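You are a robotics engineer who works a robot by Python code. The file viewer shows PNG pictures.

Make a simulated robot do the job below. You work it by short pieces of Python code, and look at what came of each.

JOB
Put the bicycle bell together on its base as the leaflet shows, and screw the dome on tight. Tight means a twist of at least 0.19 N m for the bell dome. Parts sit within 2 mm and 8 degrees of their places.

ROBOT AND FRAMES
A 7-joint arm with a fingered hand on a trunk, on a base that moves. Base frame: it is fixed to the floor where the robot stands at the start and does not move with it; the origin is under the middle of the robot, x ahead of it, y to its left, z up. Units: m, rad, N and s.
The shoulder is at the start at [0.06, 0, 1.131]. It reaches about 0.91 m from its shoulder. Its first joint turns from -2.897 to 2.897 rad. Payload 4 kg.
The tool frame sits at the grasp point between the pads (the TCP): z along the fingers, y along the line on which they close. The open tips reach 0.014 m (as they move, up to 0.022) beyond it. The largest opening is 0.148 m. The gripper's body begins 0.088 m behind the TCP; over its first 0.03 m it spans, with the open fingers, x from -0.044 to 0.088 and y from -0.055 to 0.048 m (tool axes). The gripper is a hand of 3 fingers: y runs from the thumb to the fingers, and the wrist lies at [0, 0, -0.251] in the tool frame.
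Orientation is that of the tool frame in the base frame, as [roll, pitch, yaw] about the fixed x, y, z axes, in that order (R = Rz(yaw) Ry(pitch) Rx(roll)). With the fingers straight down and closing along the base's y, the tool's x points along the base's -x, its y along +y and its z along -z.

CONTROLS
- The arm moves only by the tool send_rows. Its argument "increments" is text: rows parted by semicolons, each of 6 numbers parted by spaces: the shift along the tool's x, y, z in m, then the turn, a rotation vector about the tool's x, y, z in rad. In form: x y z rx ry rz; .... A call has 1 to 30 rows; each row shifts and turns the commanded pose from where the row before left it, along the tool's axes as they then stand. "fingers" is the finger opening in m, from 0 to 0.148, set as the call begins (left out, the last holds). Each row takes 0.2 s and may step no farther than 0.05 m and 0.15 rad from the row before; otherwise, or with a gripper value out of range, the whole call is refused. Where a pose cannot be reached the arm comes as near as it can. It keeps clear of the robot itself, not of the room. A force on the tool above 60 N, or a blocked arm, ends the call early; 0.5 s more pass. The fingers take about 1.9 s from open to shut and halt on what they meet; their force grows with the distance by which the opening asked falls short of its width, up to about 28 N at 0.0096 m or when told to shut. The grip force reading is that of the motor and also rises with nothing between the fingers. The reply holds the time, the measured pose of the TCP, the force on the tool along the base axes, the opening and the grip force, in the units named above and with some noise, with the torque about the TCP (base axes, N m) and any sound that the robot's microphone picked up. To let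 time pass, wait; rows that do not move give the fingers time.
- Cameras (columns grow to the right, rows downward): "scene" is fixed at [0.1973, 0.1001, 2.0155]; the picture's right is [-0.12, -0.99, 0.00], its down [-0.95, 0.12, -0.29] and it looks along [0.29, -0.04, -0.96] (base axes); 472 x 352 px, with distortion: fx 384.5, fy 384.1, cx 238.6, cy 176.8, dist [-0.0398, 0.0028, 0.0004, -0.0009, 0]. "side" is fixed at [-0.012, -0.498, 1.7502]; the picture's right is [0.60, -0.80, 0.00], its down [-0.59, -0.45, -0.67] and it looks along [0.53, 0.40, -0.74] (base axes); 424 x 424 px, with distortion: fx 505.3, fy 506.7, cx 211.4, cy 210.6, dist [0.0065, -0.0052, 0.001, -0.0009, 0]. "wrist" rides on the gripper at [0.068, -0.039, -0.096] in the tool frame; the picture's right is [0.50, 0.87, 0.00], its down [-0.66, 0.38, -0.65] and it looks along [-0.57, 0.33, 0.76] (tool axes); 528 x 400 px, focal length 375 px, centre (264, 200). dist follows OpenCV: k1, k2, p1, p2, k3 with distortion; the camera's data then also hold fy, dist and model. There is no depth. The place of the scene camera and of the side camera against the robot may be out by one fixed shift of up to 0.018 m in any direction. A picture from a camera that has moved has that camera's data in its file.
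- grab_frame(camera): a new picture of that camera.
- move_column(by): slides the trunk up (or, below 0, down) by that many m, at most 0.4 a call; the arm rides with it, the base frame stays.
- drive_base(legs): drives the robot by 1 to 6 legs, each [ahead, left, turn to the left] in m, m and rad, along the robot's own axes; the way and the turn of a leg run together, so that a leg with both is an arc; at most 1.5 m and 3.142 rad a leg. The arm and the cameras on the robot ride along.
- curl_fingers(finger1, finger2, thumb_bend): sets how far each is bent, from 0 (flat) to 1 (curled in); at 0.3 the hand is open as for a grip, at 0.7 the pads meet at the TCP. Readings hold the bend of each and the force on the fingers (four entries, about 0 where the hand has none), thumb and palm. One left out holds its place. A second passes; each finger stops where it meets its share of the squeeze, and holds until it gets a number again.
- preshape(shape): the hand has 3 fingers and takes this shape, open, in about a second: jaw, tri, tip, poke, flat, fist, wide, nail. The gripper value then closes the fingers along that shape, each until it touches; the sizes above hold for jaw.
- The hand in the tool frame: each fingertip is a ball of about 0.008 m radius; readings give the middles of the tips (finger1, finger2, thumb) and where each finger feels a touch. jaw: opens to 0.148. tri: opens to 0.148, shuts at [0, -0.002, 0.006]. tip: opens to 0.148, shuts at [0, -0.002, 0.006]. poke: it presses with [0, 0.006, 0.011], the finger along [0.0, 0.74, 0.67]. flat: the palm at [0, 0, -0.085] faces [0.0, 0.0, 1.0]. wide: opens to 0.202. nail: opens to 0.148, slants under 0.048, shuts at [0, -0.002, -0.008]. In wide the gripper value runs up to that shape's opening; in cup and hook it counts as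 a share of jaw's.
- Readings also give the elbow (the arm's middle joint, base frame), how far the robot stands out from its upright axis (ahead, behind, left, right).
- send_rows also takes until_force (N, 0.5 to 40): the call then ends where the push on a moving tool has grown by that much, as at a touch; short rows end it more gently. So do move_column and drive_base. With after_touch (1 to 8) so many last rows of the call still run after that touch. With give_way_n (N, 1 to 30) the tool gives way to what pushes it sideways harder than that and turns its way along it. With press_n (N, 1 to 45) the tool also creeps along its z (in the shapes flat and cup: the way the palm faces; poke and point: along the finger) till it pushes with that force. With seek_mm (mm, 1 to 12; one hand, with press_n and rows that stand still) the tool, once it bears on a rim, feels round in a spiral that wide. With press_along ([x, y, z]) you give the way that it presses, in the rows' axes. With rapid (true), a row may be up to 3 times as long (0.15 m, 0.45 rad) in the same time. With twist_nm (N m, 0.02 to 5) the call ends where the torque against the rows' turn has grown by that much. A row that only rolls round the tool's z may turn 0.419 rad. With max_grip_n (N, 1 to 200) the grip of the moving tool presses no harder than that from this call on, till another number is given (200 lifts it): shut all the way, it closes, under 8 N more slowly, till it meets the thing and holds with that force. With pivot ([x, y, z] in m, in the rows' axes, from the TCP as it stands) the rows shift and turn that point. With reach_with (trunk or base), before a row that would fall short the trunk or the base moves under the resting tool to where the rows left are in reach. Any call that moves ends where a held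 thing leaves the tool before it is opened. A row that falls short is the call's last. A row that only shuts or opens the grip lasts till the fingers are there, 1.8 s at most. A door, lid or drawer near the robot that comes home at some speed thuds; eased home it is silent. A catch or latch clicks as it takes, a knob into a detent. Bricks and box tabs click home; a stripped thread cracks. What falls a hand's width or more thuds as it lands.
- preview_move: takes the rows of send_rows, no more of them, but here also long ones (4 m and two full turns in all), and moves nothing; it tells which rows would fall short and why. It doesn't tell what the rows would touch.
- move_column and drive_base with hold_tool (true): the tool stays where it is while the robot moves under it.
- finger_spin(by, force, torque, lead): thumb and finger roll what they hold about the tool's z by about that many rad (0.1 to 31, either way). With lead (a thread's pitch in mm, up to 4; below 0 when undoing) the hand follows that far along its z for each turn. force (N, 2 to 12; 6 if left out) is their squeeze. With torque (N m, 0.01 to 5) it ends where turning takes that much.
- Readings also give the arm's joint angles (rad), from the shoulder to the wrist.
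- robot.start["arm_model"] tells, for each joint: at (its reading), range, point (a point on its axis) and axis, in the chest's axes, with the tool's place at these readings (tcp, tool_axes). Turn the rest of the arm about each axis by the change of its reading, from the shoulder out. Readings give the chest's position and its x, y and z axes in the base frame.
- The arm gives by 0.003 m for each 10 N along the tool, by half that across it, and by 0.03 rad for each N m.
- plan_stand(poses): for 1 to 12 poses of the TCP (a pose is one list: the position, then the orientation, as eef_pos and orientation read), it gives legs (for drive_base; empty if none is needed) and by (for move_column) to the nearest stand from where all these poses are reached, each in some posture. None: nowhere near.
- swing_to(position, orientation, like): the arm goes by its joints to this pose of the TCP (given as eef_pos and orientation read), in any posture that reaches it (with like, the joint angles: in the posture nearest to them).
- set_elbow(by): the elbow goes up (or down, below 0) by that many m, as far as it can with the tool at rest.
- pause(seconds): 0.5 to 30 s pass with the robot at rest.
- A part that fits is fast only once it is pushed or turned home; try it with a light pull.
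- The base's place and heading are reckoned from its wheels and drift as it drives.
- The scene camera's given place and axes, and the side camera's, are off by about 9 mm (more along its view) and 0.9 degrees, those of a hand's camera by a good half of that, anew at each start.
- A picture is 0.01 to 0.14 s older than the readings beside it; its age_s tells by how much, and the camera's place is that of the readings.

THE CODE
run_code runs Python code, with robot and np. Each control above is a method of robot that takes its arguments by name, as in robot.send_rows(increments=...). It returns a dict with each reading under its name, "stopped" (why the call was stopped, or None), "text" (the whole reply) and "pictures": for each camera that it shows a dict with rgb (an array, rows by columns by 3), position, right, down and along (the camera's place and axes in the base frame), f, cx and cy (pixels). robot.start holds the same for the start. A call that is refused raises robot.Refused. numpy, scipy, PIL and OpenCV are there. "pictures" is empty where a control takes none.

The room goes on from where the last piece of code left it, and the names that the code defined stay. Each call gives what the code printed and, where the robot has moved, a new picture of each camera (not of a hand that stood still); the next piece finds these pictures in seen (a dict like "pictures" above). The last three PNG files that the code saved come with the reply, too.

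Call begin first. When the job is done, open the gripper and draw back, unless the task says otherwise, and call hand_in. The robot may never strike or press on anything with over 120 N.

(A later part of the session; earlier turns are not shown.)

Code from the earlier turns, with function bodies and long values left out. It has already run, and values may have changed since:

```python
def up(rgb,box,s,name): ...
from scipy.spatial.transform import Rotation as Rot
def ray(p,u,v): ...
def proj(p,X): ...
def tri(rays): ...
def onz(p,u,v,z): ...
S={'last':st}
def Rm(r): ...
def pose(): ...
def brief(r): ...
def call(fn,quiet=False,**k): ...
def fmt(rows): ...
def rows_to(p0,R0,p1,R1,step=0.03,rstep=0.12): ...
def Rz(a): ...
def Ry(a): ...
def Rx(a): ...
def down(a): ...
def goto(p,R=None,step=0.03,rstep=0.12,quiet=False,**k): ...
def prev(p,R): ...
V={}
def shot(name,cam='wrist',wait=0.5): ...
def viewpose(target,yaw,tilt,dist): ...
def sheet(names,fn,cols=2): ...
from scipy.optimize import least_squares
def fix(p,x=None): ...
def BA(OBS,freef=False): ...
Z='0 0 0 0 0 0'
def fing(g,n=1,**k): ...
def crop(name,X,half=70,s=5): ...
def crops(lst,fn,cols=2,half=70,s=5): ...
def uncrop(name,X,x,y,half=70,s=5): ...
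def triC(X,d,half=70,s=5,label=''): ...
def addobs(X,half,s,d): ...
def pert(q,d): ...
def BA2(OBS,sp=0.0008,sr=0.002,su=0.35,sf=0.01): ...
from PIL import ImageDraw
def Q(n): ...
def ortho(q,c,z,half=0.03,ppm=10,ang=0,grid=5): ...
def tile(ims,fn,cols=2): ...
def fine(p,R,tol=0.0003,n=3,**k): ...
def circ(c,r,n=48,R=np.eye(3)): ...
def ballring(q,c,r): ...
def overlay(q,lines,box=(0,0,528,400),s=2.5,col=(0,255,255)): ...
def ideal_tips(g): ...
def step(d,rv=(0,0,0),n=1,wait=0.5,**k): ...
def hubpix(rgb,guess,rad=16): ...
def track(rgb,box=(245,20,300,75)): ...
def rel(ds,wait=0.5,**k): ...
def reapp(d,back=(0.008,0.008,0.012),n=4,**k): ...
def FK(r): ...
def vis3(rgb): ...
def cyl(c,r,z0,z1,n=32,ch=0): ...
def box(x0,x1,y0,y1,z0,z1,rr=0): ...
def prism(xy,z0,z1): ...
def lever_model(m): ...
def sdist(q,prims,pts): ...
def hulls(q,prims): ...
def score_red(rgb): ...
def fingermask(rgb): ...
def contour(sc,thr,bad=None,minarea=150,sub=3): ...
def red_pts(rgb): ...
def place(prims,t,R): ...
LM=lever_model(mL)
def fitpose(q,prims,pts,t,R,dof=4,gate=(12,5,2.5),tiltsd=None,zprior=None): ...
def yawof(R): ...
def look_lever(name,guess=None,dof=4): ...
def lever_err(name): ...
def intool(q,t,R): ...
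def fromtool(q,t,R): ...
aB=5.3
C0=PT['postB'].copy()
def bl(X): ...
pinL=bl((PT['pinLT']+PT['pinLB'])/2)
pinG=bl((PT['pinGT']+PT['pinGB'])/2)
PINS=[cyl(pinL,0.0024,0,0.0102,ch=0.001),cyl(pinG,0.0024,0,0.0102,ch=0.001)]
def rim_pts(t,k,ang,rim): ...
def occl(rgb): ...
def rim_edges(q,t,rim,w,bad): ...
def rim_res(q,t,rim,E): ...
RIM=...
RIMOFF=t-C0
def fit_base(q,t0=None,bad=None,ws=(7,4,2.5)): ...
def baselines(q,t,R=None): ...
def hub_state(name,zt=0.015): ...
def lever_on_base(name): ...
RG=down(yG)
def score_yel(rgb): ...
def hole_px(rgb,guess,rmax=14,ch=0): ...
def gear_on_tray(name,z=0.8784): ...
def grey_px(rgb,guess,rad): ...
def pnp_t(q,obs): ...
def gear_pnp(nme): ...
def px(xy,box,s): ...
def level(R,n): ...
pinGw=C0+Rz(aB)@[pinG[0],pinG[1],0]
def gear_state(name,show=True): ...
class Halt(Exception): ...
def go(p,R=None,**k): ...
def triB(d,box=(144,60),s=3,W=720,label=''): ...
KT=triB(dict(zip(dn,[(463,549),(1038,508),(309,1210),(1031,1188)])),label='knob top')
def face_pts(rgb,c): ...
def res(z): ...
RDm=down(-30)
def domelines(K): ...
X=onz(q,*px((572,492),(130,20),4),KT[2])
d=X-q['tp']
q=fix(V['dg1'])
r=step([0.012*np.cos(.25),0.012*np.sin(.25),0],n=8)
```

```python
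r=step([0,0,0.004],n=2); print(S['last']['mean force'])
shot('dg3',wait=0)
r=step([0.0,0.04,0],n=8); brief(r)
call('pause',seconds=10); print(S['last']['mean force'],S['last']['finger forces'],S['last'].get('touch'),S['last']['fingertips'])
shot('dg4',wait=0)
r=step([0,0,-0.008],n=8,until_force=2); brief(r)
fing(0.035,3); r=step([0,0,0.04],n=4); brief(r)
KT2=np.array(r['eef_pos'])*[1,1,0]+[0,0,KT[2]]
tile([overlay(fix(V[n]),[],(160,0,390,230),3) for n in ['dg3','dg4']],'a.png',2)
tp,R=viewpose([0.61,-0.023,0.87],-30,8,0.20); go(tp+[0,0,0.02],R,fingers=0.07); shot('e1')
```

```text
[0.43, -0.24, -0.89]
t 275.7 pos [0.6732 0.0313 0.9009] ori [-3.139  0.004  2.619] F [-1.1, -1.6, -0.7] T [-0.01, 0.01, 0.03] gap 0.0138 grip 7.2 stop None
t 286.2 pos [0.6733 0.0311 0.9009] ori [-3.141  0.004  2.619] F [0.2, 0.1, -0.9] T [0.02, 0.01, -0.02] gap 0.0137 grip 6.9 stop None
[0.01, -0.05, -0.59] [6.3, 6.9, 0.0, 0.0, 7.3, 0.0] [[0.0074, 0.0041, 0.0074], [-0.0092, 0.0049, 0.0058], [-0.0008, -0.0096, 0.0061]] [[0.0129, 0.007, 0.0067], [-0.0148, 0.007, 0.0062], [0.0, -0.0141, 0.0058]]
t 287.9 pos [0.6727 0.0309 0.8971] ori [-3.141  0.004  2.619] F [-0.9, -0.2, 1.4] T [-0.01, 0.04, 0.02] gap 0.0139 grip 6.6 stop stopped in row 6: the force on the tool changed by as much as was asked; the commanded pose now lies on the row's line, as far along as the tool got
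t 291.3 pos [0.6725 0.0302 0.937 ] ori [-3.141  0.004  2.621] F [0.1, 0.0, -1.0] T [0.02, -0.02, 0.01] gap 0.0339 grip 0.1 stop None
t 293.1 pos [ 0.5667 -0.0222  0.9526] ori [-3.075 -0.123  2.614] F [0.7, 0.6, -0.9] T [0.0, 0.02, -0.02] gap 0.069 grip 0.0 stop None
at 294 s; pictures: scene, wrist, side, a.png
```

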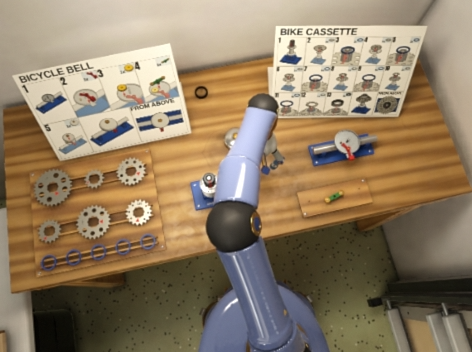

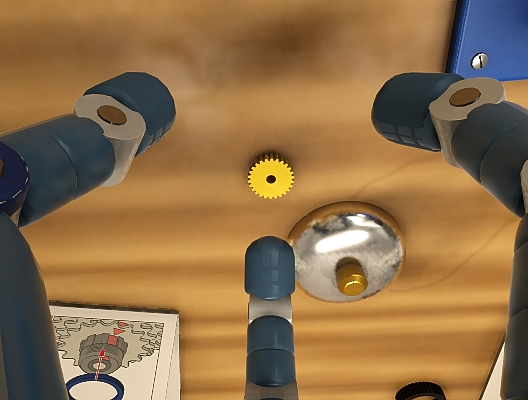

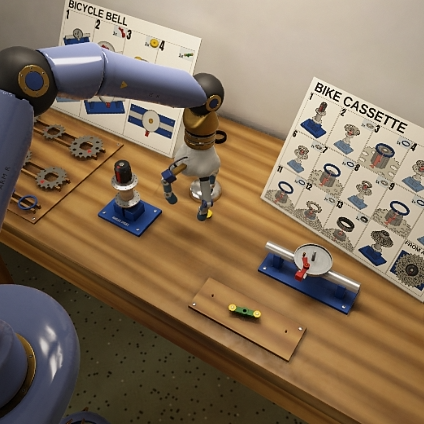

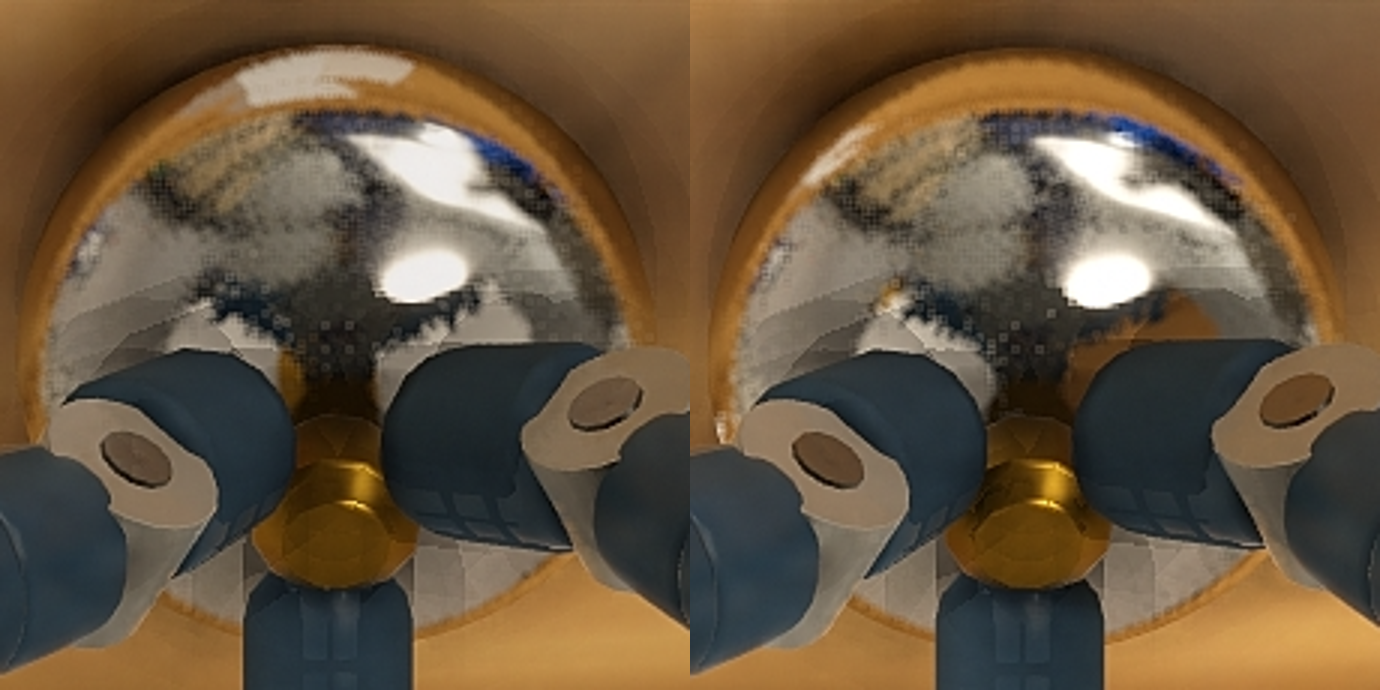

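```python
q=fix(V['e1']); c,ax=hole_px(q['rgb'],(271,179),rmax=9); GT=onz(q,*c,0.8605+0.0094); print(GT)
go(GT+[0,0,0.05],RG,fingers=0.038); go(GT+[0,0,0.022],RG,step=0.01)
def gear_table(name,guess=None):
    shot(name); q=fix(V[name]); c,ax=hole_px(q['rgb'],proj(q,GT)[0] if guess is None else guess)
    X=onz(q,*c,GT[2]); d=X-(q['tp']); print(name,'px',c,np.round(ax,1),'gear-tcp',np.round(d*1000,1),S['last']['eef_pos'],S['last']['mean force']); return d,q,c
d,q,c=gear_table('e2')
step([d[0],d[1],-0.012],n=4)
d,q,c=gear_table('e3')
step([d[0],d[1],-0.001],n=1)
r=step([0,0,-0.010],n=10,until_force=2); print(r['stopped'],S['last'].get('touch'))
d,q,c=gear_table('e4'); X=onz(q,*c,q['tp'][2]-0.0059); print('by touch',np.round((X-q['tp'])*1000,1))
```

```text
[ 0.6113 -0.0199  0.8699]
t 295.4 pos [ 0.61   -0.0226  0.9212] ori [-3.136 -0.003  1.887] F [0.1, 0.4, -0.2] T [0.02, 0.06, 0.0] gap 0.0376 grip 0.1 stop None
t 296.3 pos [ 0.6104 -0.0206  0.8905] ori [3.141 0.001 1.893] F [-0.4, -0.1, 0.4] T [-0.01, 0.04, 0.01] gap 0.0375 grip 0.0 stop None
e2 px [276.2881 149.0673] [12.9 15.3] gear-tcp [  2.5   0.4 -22.6] [0.6105, -0.0205, 0.8908] [-0.07, 0.03, 0.17]
e3 px [268.7045 163.8426] [13.4 16.6] gear-tcp [ -1.   -0.4 -10.5] [0.6128, -0.0183, 0.8787] [-0.03, -0.13, -0.14]
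stopped in row 5: the force on the tool changed by as much as was asked; the commanded pose now lies on the row's line, as far along as the tool got [[0.0228, 0.0109, 0.0151], None, None]
e4 px [270.5237 173.5176] [13.6 16.8] gear-tcp [ 0.3 -0.8 -6.6] [0.6126, -0.0194, 0.8757] [-0.1, -0.06, 0.95]
by touch [-0.2 -0.4 -5.9]
at 303 s; pictures: scene, wrist, side
```

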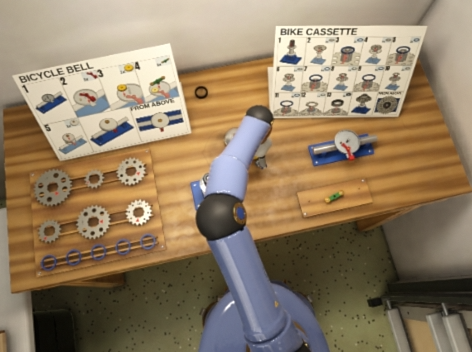

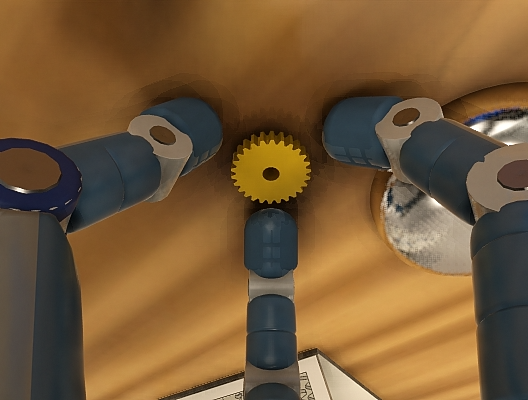

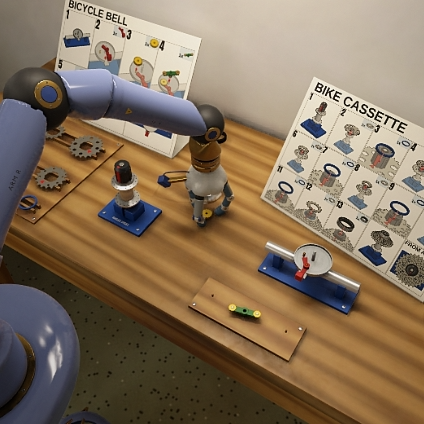

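```python
def rd(tag=''):
    r=S['last']; print(tag,r['eef_pos'],'F',r.get('mean force',r['ft_force']),'gap',r['finger_gap'],'grip',r['finger_force'],r['finger forces'],'\n   tips',r['fingertips'],'touch',r.get('touch'),r['stopped'])
def gpx(name,g=(270.5,173)):
    shot(name,wait=0); c,ax=hole_px(V[name]['rgb'],g); print('   ',name,'px',np.round(c,2),np.round(ax,2),'ratio',round(ax[0]/ax[1],3)); return c
fing(0.031,3); rd('narrow'); gpx('e5')
call('send_rows',quiet=True,increments=';'.join([Z]*8),press_n=6); rd('press'); gpx('e6')
call('send_rows',quiet=True,increments=';'.join([Z]*8),press_n=6,fingers=0.0,max_grip_n=4); rd('shut'); gpx('e7')
step([0,0,0.006],n=3); rd('lift'); gpx('e8')
for i in range(3):
    call('pause',quiet=True,seconds=5); rd('wait'); gpx('e9')
tile([overlay(fix(V[n]),[],(222,120,322,220),7) for n in ['e5','e7','e8','e9']],'a.png',2)
```

```text
narrow [0.6126, -0.0195, 0.8758] F [0.09, 0.02, 0.62] gap 0.0317 grip 0.1 [0.7, 0.2, 0.0, 0.1, 0.1, 0.1] 
   tips [[0.0209, 0.012, 0.0066], [-0.0209, 0.0121, 0.0056], [0.0002, -0.0245, 0.0064]] touch [[0.0209, 0.0094, 0.015], None, None] None
    e5 px [269.83 170.82] [13.55 16.99] ratio 0.798
press [0.6125, -0.0196, 0.8755] F [-0.68, 0.09, 5.04] gap 0.0306 grip 0.0 [0.7, 1.1, 0.0, 0.1, 5.5, 0.1] 
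   tips [[0.02, 0.0121, 0.0062], [-0.0194, 0.0115, 0.0056], [-0.0001, -0.0232, 0.0054]] touch [[0.0209, 0.0097, 0.0152], [-0.0193, 0.0106, 0.0153], [0.0013, -0.0246, 0.015]] None
    e6 px [270.48 171.48] [13.81 16.88] ratio 0.818
shut [0.6124, -0.019, 0.8742] F [-1.72, -0.72, 5.82] gap 0.0209 grip 3.9 [4.2, 5.1, 0.0, 0.1, 8.6, 0.0] 
   tips [[0.0159, 0.0102, 0.0063], [-0.0161, 0.009, 0.0058], [0.0005, -0.0193, 0.0059]] touch [[0.0113, 0.0066, 0.0072], [-0.0119, 0.0061, 0.0082], [-0.0001, -0.0169, 0.0117]] None
    e7 px [272.72 171.96] [13.42 17.11] ratio 0.784
lift [0.6118, -0.0176, 0.878] F [0.28, -0.23, -0.47] gap 0.0206 grip 3.8 [3.7, 4.0, 0.0, 0.1, 4.4, 0.0] 
   tips [[0.0163, 0.009, 0.006], [-0.0159, 0.0092, 0.0056], [0.0005, -0.0193, 0.0059]] touch [[0.0117, 0.0062, 0.0063], [-0.0108, 0.0067, 0.0066], [-0.0002, -0.0133, 0.0054]] None
    e8 px [272.77 171.5 ] [13.65 16.93] ratio 0.807
wait [0.6118, -0.0175, 0.878] F [0.1, 0.02, -0.03] gap 0.021 grip 3.8 [4.1, 4.3, 0.0, 0.1, 4.8, 0.0] 
   tips [[0.016, 0.0101, 0.0064], [-0.0153, 0.009, 0.0059], [0.0005, -0.0193, 0.0059]] touch [[0.0113, 0.0062, 0.0059], [-0.011, 0.0058, 0.0067], [0.0005, -0.0139, 0.0066]] None
    e9 px [272.24 172.05] [13.29 17.09] ratio 0.778
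wait [0.6118, -0.0175, 0.878] F [-0.02, 0.04, -0.11] gap 0.0212 grip 4.2 [3.8, 4.6, 0.0, 0.0, 4.8, 0.1] 
   tips [[0.016, 0.0101, 0.0064], [-0.0153, 0.009, 0.0059], [0.0005, -0.0193, 0.0059]] touch [[0.0104, 0.0064, 0.0052], [-0.0107, 0.0053, 0.0065], [0.0001, -0.0134, 0.0062]] None
    e9 px [272.87 171.37] [13.91 17.12] ratio 0.812
wait [0.6118, -0.0175, 0.878] F [-0.01, 0.06, -0.05] gap 0.0204 grip 4.1 [3.6, 4.1, 0.0, 0.0, 4.5, 0.1] 
   tips [[0.016, 0.0101, 0.0064], [-0.0153, 0.009, 0.0059], [0.0005, -0.0193, 0.0059]] touch [[0.0111, 0.0058, 0.0061], [-0.0115, 0.0049, 0.0063], [-0.0008, -0.013, 0.0058]] None
    e9 px [272.98 171.18] [13.64 17.04] ratio 0.801
at 324 s; pictures: scene, wrist, side, a.png
```

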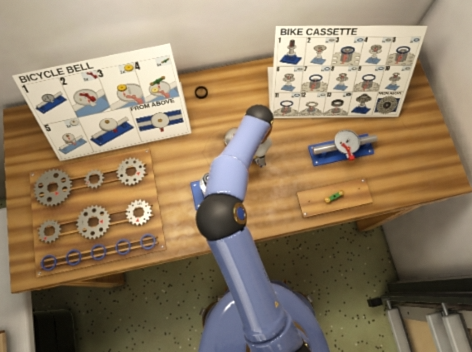

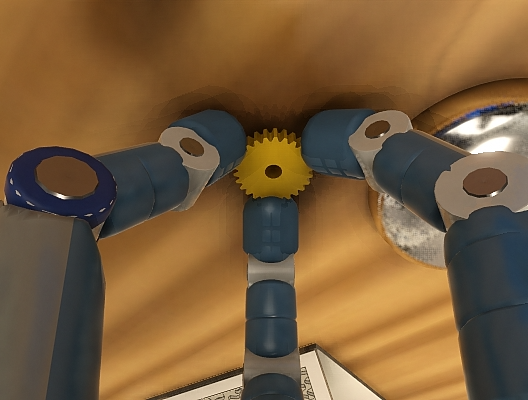

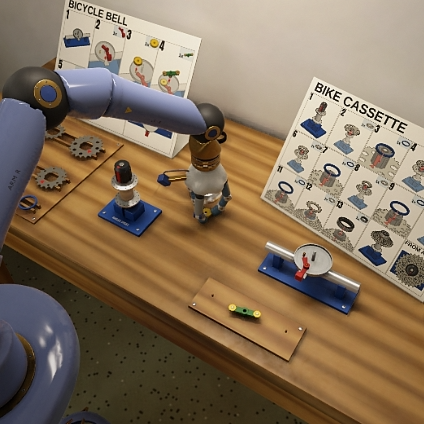

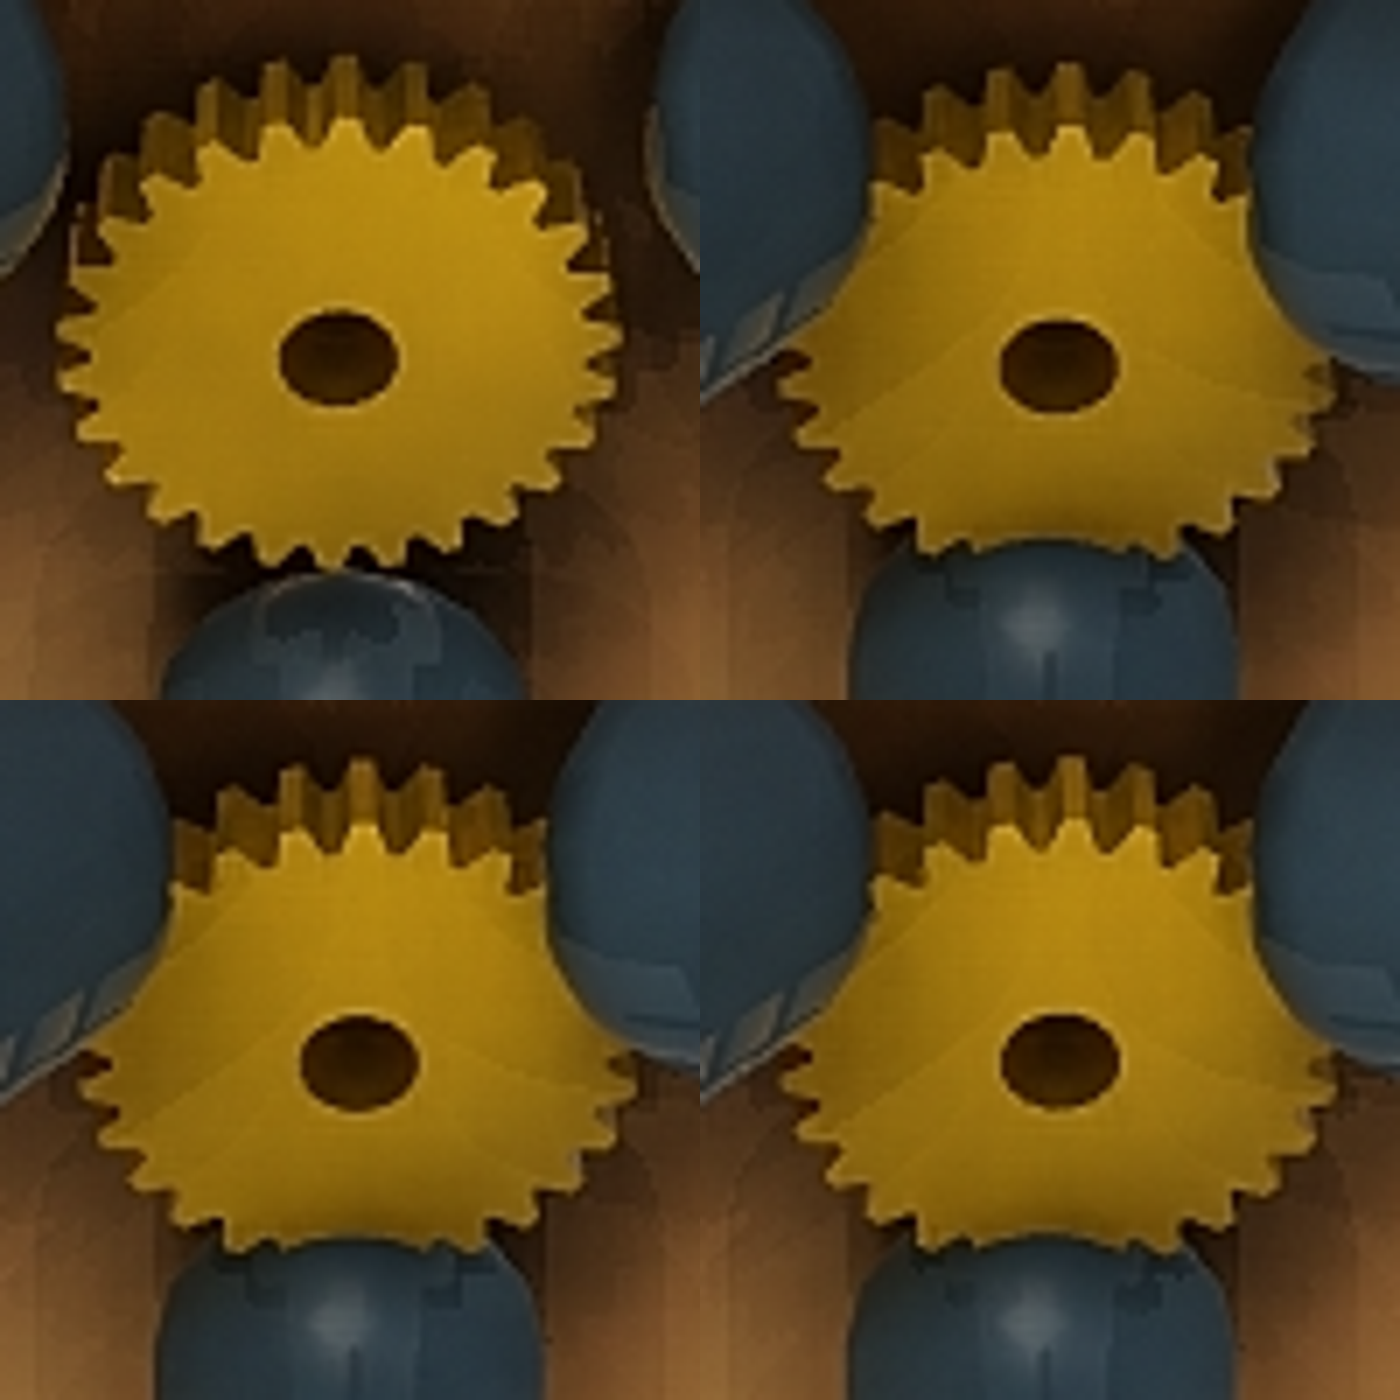

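```python
for i in range(3):
    r=rel([(0,-0.005,0),(0,-0.01,0),(0,-0.01,0),(0,-0.005,0),(0,0,0),(-0.005,0,0),(-0.01,0,0),(-0.005,0,0),(0,0,0),(0.005,0,0),(0.01,0.0,0),(0.005,0.005,0),(0,0.01,0),(0,0.01,0),(0,0.005,0)])
    rd('moved'); gpx('e1%d'%i)
    if r['stopped']: break
tile([overlay(fix(V[n]),[],(222,120,322,220),7) for n in ['e9','e1%d'%i]],'a.png',2)
```

```text
moved [0.6123, -0.0197, 0.8777] F [0.14, -0.3, -0.19] gap 0.0202 grip 3.6 [3.9, 4.4, 0.0, 0.0, 4.5, 0.0] 
   tips [[0.016, 0.0101, 0.0064], [-0.0153, 0.009, 0.0059], [0.0005, -0.0193, 0.0059]] touch [[0.0114, 0.0054, 0.0055], [-0.011, 0.0057, 0.0059], [-0.0001, -0.0127, 0.0061]] None
    e10 px [272.78 171.41] [13.69 17.04] ratio 0.803
moved [0.6129, -0.0175, 0.8784] F [0.15, -0.39, 0.13] gap 0.0202 grip 3.8 [3.8, 4.5, 0.0, 0.1, 4.8, 0.1] 
   tips [[0.016, 0.0101, 0.0064], [-0.0153, 0.009, 0.0059], [0.0005, -0.0193, 0.0059]] touch [[0.0099, 0.0054, 0.0064], [-0.0115, 0.0057, 0.0062], [-0.0002, -0.0134, 0.0059]] None
    e11 px [272.53 171.55] [13.76 16.82] ratio 0.818
moved [0.6126, -0.0176, 0.8782] F [-0.45, -0.21, -0.11] gap 0.0202 grip 4.4 [4.0, 4.5, 0.0, 0.0, 4.5, 0.0] 
   tips [[0.016, 0.0101, 0.0064], [-0.0153, 0.009, 0.0059], [0.0005, -0.0193, 0.0059]] touch [[0.0108, 0.0058, 0.0053], [-0.0113, 0.0058, 0.0062], [0.0004, -0.013, 0.006]] None
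    e12 px [272.58 171.65] [13.74 16.81] ratio 0.817
at 336 s; pictures: scene, wrist, side, a.png
```

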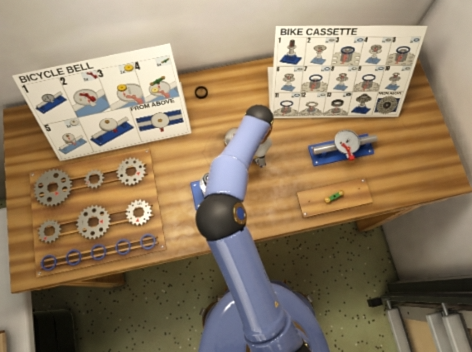

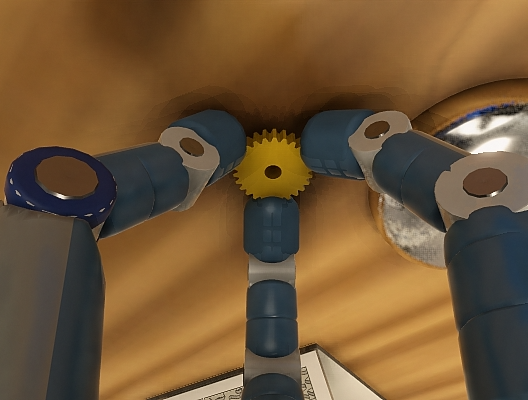

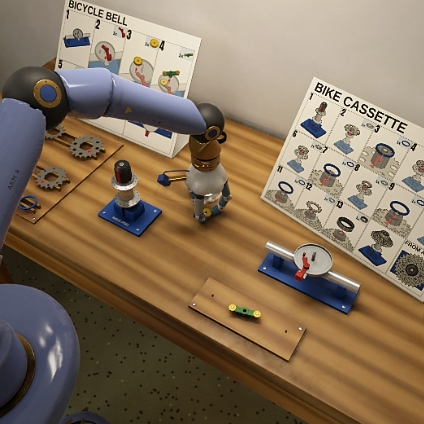

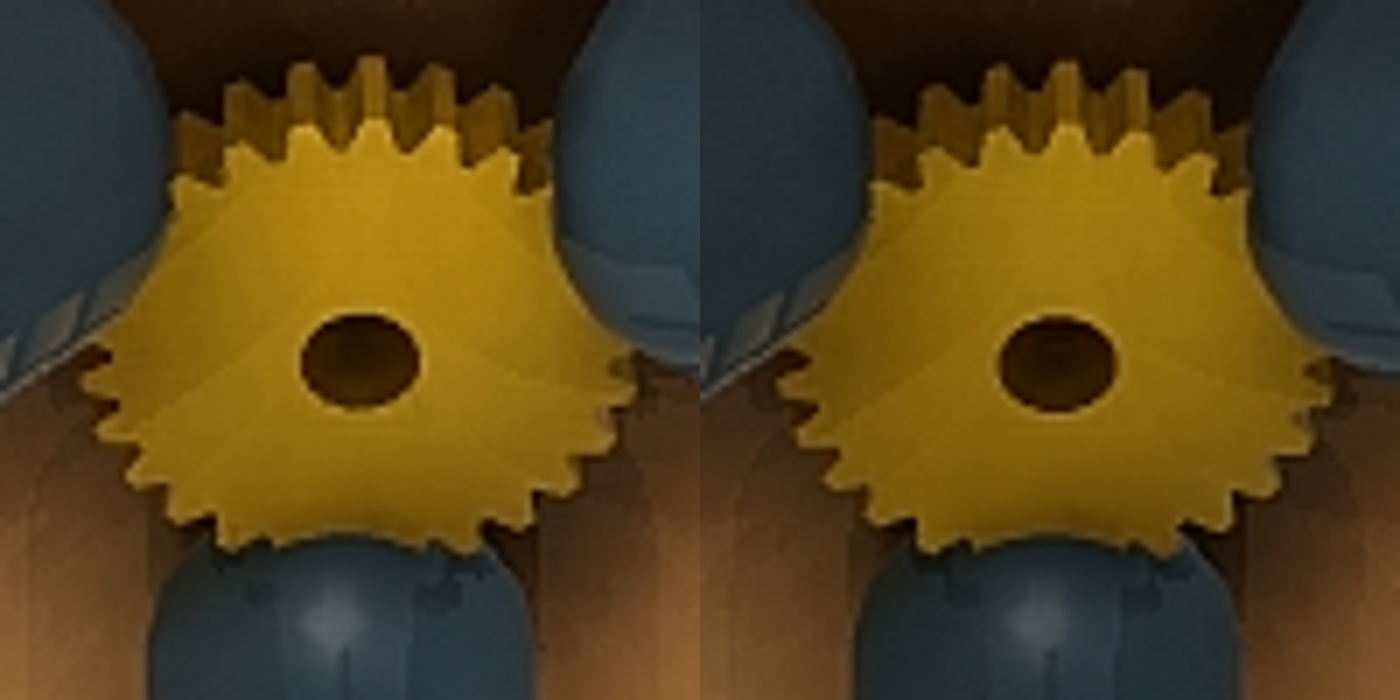

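```python
def smooth(p1,R1=None,vmax=0.008,**k):
    p0,R0=pose(); R1=R0 if R1 is None else R1; D=np.array(p1)-p0; rv=Rot.from_matrix(R0.T@R1).as_rotvec()
    n=int(min(30,max(2,np.ceil(1.35*max(np.linalg.norm(D)/vmax,np.linalg.norm(rv)/0.07)))))
    w=np.minimum(np.minimum(np.arange(1,n+1),np.arange(n,0,-1)),max(1,n/4)).astype(float); w/=w.sum(); rows=[];R=R0.copy()
    for x in w: rows.append(list(R.T@(D*x))+list(rv*x)); R=R@Rot.from_rotvec(rv*x).as_matrix()
    r=call('send_rows',increments=fmt(rows),**k)
    if r['stopped']: raise Halt(r['stopped'])
    return r
q=fix(V['e12']); o,dv=ray(q,272.7,171.5); HG=q['tR'].T@(o-q['tp']); dv=q['tR'].T@dv; HG=HG+dv*(0.0055-HG[2])/dv[2]; print(HG); nG2=np.array([0,0,-1.])
smooth([0.60,-0.125,0.89],RG); gpx('x')
smooth([0.60,-0.135,0.975],RG); gpx('x')
tg=pinGw+[0,0,0.0093+0.034]-RG@HG; print(tg)
smooth(tg,RG); gpx('x')
err,q,tb=gear_state('gi1')
```

```text
[ 0.001  -0.0003  0.0055]
t 339.9 pos [ 0.6009 -0.1254  0.8912] ori [3.14  0.001 1.885] F [-0.2, 0.1, 0.5] T [0.02, 0.0, -0.02] gap 0.0208 grip 4.1 stop None
    x px [270.7 171.6] [13.63 16.91] ratio 0.806
t 343.5 pos [ 0.5975 -0.1355  0.9736] ori [3.139 0.003 1.894] F [0.5, -0.6, 0.3] T [0.02, -0.01, -0.01] gap 0.0202 grip 4.1 stop None
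    x px [271.35 171.46] [13.81 16.93] ratio 0.815
[ 0.5975 -0.2765  0.9798]
t 348.5 pos [ 0.5994 -0.274   0.9791] ori [3.14  0.    1.887] F [-0.4, 0.3, -0.1] T [-0.02, 0.02, -0.01] gap 0.0207 grip 4.0 stop None
    x px [273.55 172.58] [13.7  16.86] ratio 0.813
gi1 px [272.7787 172.5868] [13.5 16.8] bottom-pinbase [ 2.06 -0.32 34.5 ] base off [0.  0.7 1.2] 0.4 97 F [0.15, -0.14, -0.27] [3.9, 4.3, 0.0, 0.0, 5.0, 0.0]
at 349 s; pictures: scene, wrist, side, a.png
```

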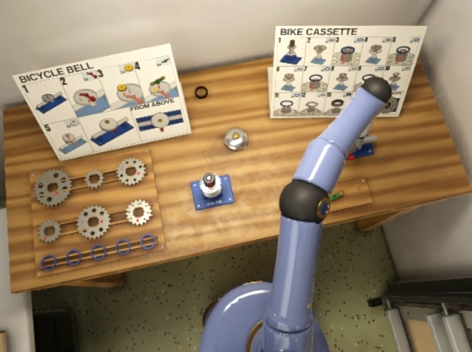

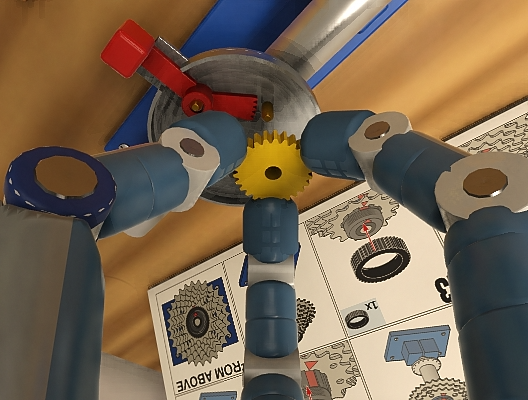

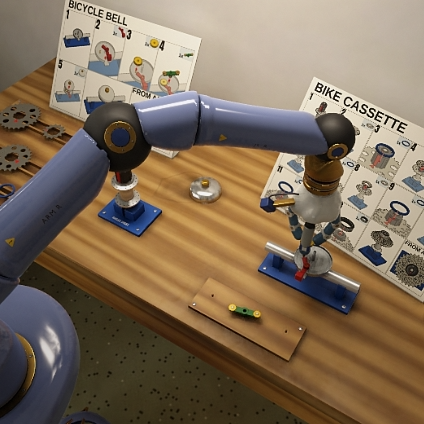

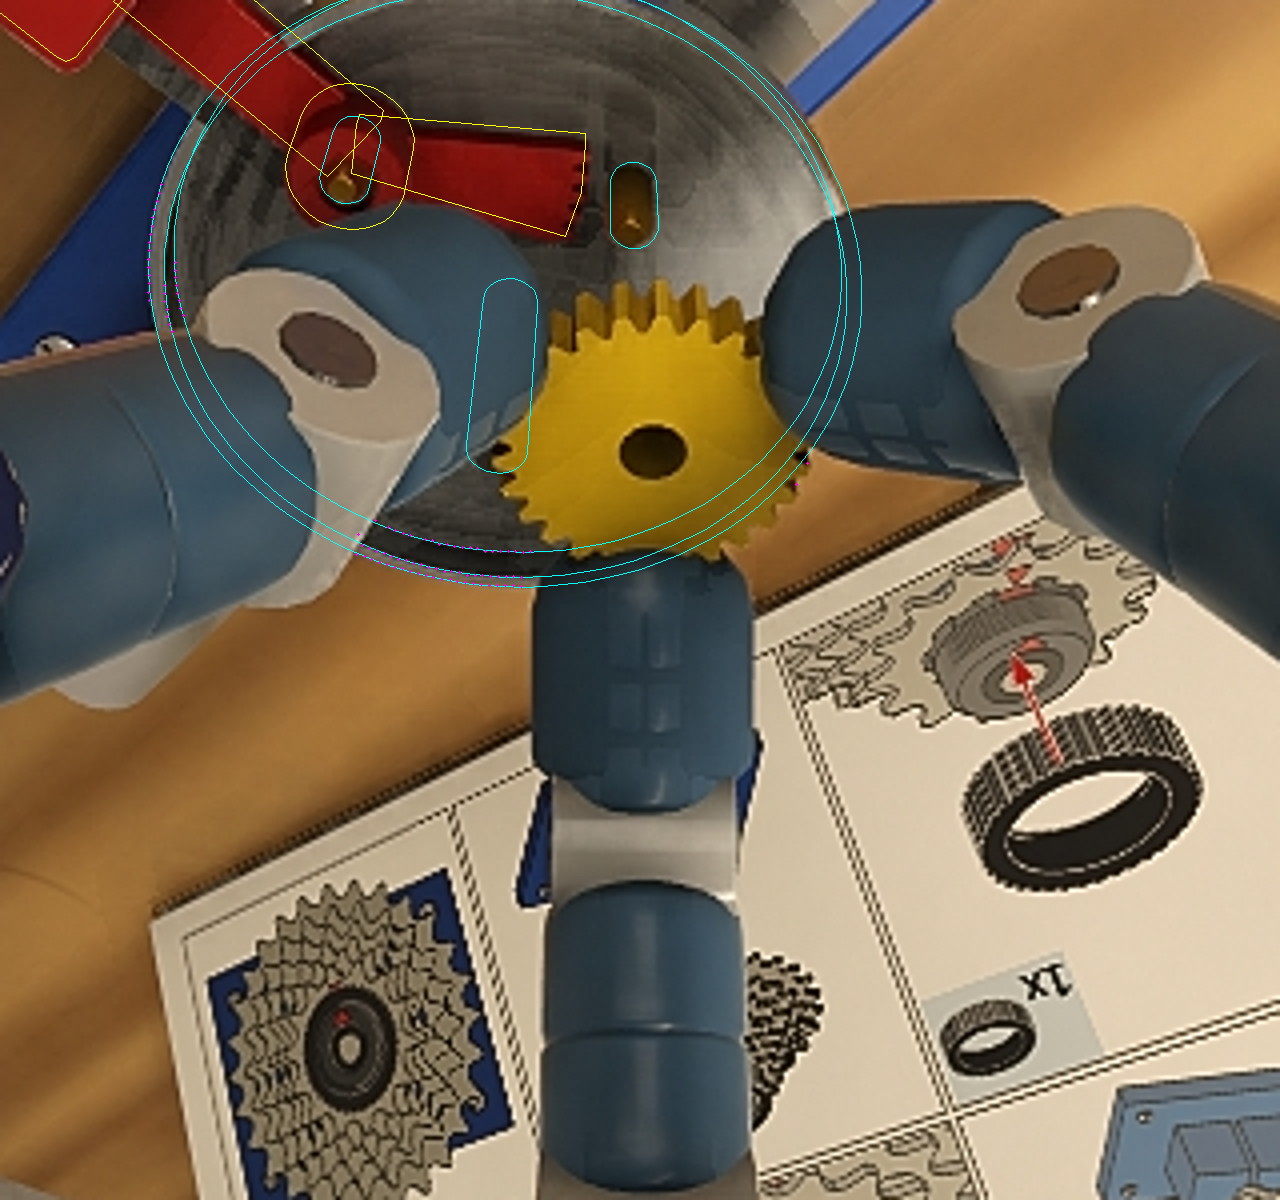

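```python
def brass_pts(q,prims):
    a=q['rgb'].astype(np.float32); sc=(a[...,0]-a[...,2])/(a[...,0]+a[...,2]+20)
    pts=contour(sc,0.33,None,minarea=30) if False else None
    uv=proj(q,prims[0]); lo=np.maximum(uv.min(0)-5,0).astype(int); hi=(uv.max(0)+6).astype(int)
    m=np.zeros(sc.shape,np.float32); m[lo[1]:hi[1],lo[0]:hi[0]]=sc[lo[1]:hi[1],lo[0]:hi[0]]
    m[score_red(q['rgb'])>0.36]=0
    pts=contour(m,0.33,None,minarea=30); return pts[np.abs(sdist(q,prims,pts))<2]
def fit_base2(q,lever=None,usepin=False,t0=None,ws=(7,4,2.5)):
    t=(C0 if t0 is None else t0).copy(); bad=occl(q['rgb']); rp=red_pts(q['rgb']) if lever is not None else None
    for w in ws:
        E=rim_edges(q,t+RIMOFF,RIM,w,bad)
        if lever is not None: LP=rp[np.abs(sdist(q,place(LM,t+lever[0],Rz(lever[1])),rp))<w]
        if usepin: BP=brass_pts(q,place(PINS[1:],t,Rz(aB)))
        def res(z):
            tt=z/1000; e=[(z-C0*1000)*0.3]
            if len(E): e.append(rim_res(q,tt+RIMOFF,RIM,E))
            if lever is not None: e.append(0.5*(sdist(q,place(LM,tt+lever[0],Rz(lever[1])),LP)-lever[2]))
            if usepin: e.append(sdist(q,place(PINS[1:],tt,Rz(aB)),BP))
            return np.concatenate(e)
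        s=least_squares(res,t*1000,loss='soft_l1',f_scale=.3,jac='3-point'); t=s.x/1000
    return t,float(np.sqrt((s.fun**2).mean())),E
TB={n:fit_base2(fix(V[n]),usepin=True)[0] for n in ['lc0','gi0','gi1']}
for n in TB: print(n,np.round((TB[n]-C0)*1000,2),np.round((fit_base(fix(V[n]))[0]-C0)*1000,2))
lv0=Rz(aB)@[pinL[0],pinL[1],0.0008]
RP={n:red_pts(V[n]['rgb']) for n in TB}
for n in TB: RP[n]=RP[n][np.abs(sdist(fix(V[n]),place(LM,TB[n]+lv0,Rz(aB-1.9)),RP[n]))<3]
s=least_squares(lambda z:np.concatenate([sdist(fix(V[n]),place(LM,TB[n]+lv0+z[:3]/1000,Rz(z[3])),RP[n])-z[4] for n in TB]),[0,0,0,aB-1.9,0],loss='soft_l1',f_scale=.3,jac='3-point')
print(s.x,np.sqrt((s.fun**2).mean())); LEV=(lv0+s.x[:3]/1000,s.x[3],s.x[4])
for n in TB: print(n,np.round((fit_base2(fix(V[n]),LEV)[0]-TB[n])*1000,2))
def gear_state(name,show=True,usepin=False):
    shot(name); q=fix(V[name]); tb,e,E=fit_base2(q,LEV,usepin)
    c,ax=hole_px(q['rgb'],(272,171.5)); o,dv=ray(q,*c); zo=(q['tR'].T@(o-q['tp']))[2]
    top=o+dv*(HG[2]-zo)/(q['tR'].T@dv)[2]; bot=top-0.0093*(q['tR']@nG2)
    pin=tb+Rz(aB)@[pinG[0],pinG[1],0]; err=bot-pin
    print(name,'px',c,np.round(ax,1),'bottom-pinbase',np.round(err*1000,2),'base off',np.round((tb-C0)*1000,1),round(e,2),len(E),'F',S['last'].get('mean force'),S['last']['finger forces'])
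    if show:
        im=overlay(q,baselines(q,tb)+[(h,(255,255,0)) for h in hulls(q,place(LM,tb+LEV[0],Rz(LEV[1])))],(60,30,380,300),4); d=ImageDraw.Draw(im)
        for x in (E[:,2:4]+.5-(60,30))*4: d.ellipse([x[0]-1,x[1]-1,x[0]+1,x[1]+1],fill=(255,0,255))
        im.save('a.png')
    return err,q,tb
err,q,tb=gear_state('gi2',usepin=True)
r=step(-err+[0,0,0.022],n=6,until_force=2); print(r['stopped'])
err,q,tb=gear_state('gi3')
r=step(-err+[0,0,0.013],n=5,until_force=2); print(r['stopped'])
err,q,tb=gear_state('gi4')
```

```text
lc0 [-0.75 -0.51 -0.19] [-0.59 -0.47 -0.  ]
gi0 [ 0.01  0.49 -0.33] [-0.26  1.16  0.57]
gi1 [ 0.46 -0.22  0.07] [0.05 0.71 1.19]
[ 0.42   -0.02   -0.2442  3.3998  0.2385] 0.5195668940503416
lc0 [-0.03 -0.02 -0.04]
gi0 [-0.03  0.21  0.38]
gi1 [-0.06  0.17  0.25]
gi2 px [272.7525 172.5922] [13.6 16.8] bottom-pinbase [ 1.66  0.48 35.53] base off [ 0.4 -0.1  0.2] 0.28 92 F [0.2, 0.09, 0.13] [4.0, 4.4, 0.0, 0.0, 5.1, 0.1]
None
gi3 px [272.7581 172.5919] [13.6 16.8] bottom-pinbase [ 0.18 -1.02 21.52] base off [-0.7  0.2 -0.4] 0.22 134 F [0.12, 0.19, -0.01] [4.0, 4.4, 0.1, 0.0, 5.0, 0.0]
None
gi4 px [273.2054 172.0831] [13.4 17.1] bottom-pinbase [ 0.09  0.79 13.03] base off [0.  0.5 0.8] 0.23 159 F [0.28, -0.04, 0.47] [3.6, 4.2, 0.0, 0.0, 4.5, 0.0]
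at 355 s; pictures: scene, wrist, side, a.png
```

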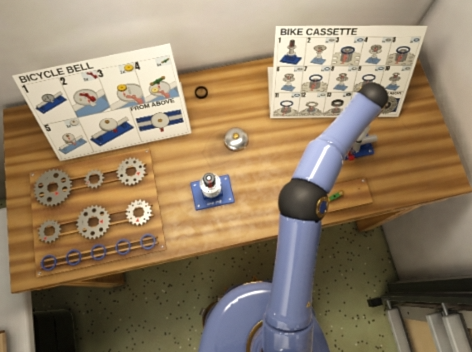

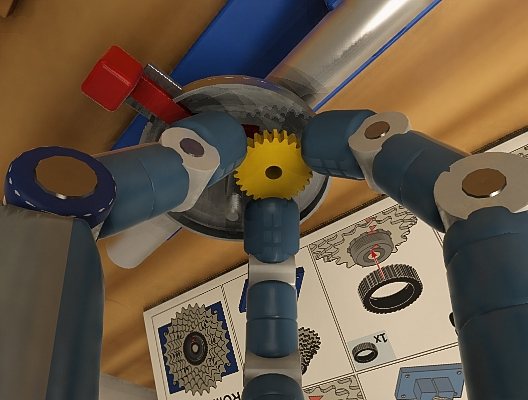

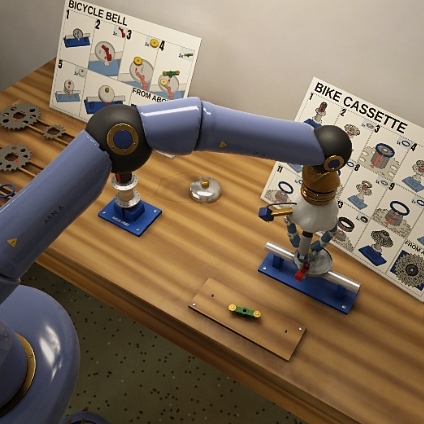

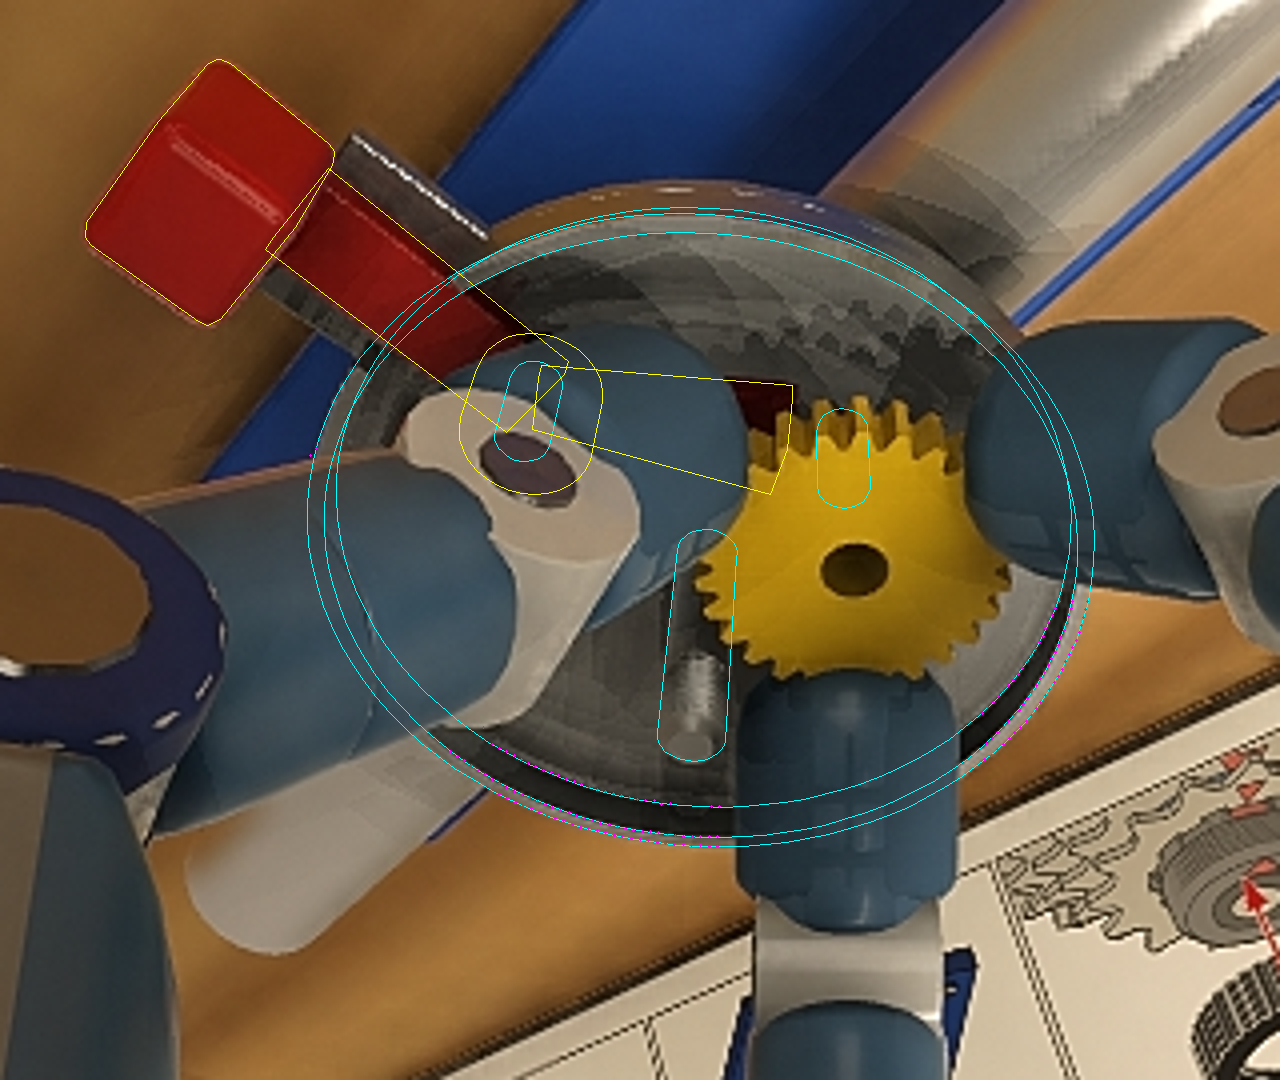

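```python
r=step([-err[0],-err[1],-0.0018],n=2,until_force=2); print(r['stopped'])
err,q,tb=gear_state('gi5')
for i in range(4):
    if np.hypot(*err[:2])<0.0005: break
    r=step([-err[0]*0.8,-err[1]*0.8,0.0112-err[2]],n=1,until_force=2); err,q,tb=gear_state('gi5')
r=step([-err[0]*.5,-err[1]*.5,-0.003],n=4,until_force=1.5); print(r['stopped'])
err,q,tb=gear_state('gi6')
```

```text
None
gi5 px [272.8486 172.4165] [13.7 16.9] bottom-pinbase [-0.45 -0.9  11.67] base off [-0.7  1.1 -0.7] 0.23 162 F [-0.03, -0.12, -0.09] [3.9, 4.3, 0.0, 0.0, 4.6, 0.1]
gi5 px [272.838  172.4181] [13.7 16.9] bottom-pinbase [-0.45 -0.9  11.64] base off [-0.7  1.1 -0.7] 0.22 163 F [0.29, -0.05, 0.03] [4.0, 4.3, 0.0, 0.0, 4.7, 0.0]
gi5 px [272.8391 172.425 ] [13.7 16.9] bottom-pinbase [-0.13  0.58 10.81] base off [-0.5  0.5 -0.7] 0.21 161 F [0.03, 0.05, -0.1] [4.1, 4.3, 0.1, 0.0, 4.7, 0.1]
gi5 px [270.8478 172.0431] [13.5 17.1] bottom-pinbase [-0.67  0.19 10.84] base off [-0.5  0.5 -0.7] 0.21 164 F [0.02, -0.05, -0.25] [4.2, 4.3, 0.1, 0.1, 4.5, 0.0]
gi5 px [270.9589 172.0394] [13.4 17.2] bottom-pinbase [ 0.3  -0.52 11.3 ] base off [ 0.   1.  -0.2] 0.23 160 F [0.25, 0.12, -0.22] [4.0, 4.0, 0.1, 0.1, 4.4, 0.1]
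None
gi6 px [271.3414 171.9496] [13.5 17.1] bottom-pinbase [-0.12  0.45  8.45] base off [-0.6  0.1  0.1] 0.25 169 F [-0.53, -0.35, 0.53] [3.3, 4.0, 0.0, 0.0, 4.6, 0.1]
at 365 s; pictures: scene, wrist, side, a.png
```

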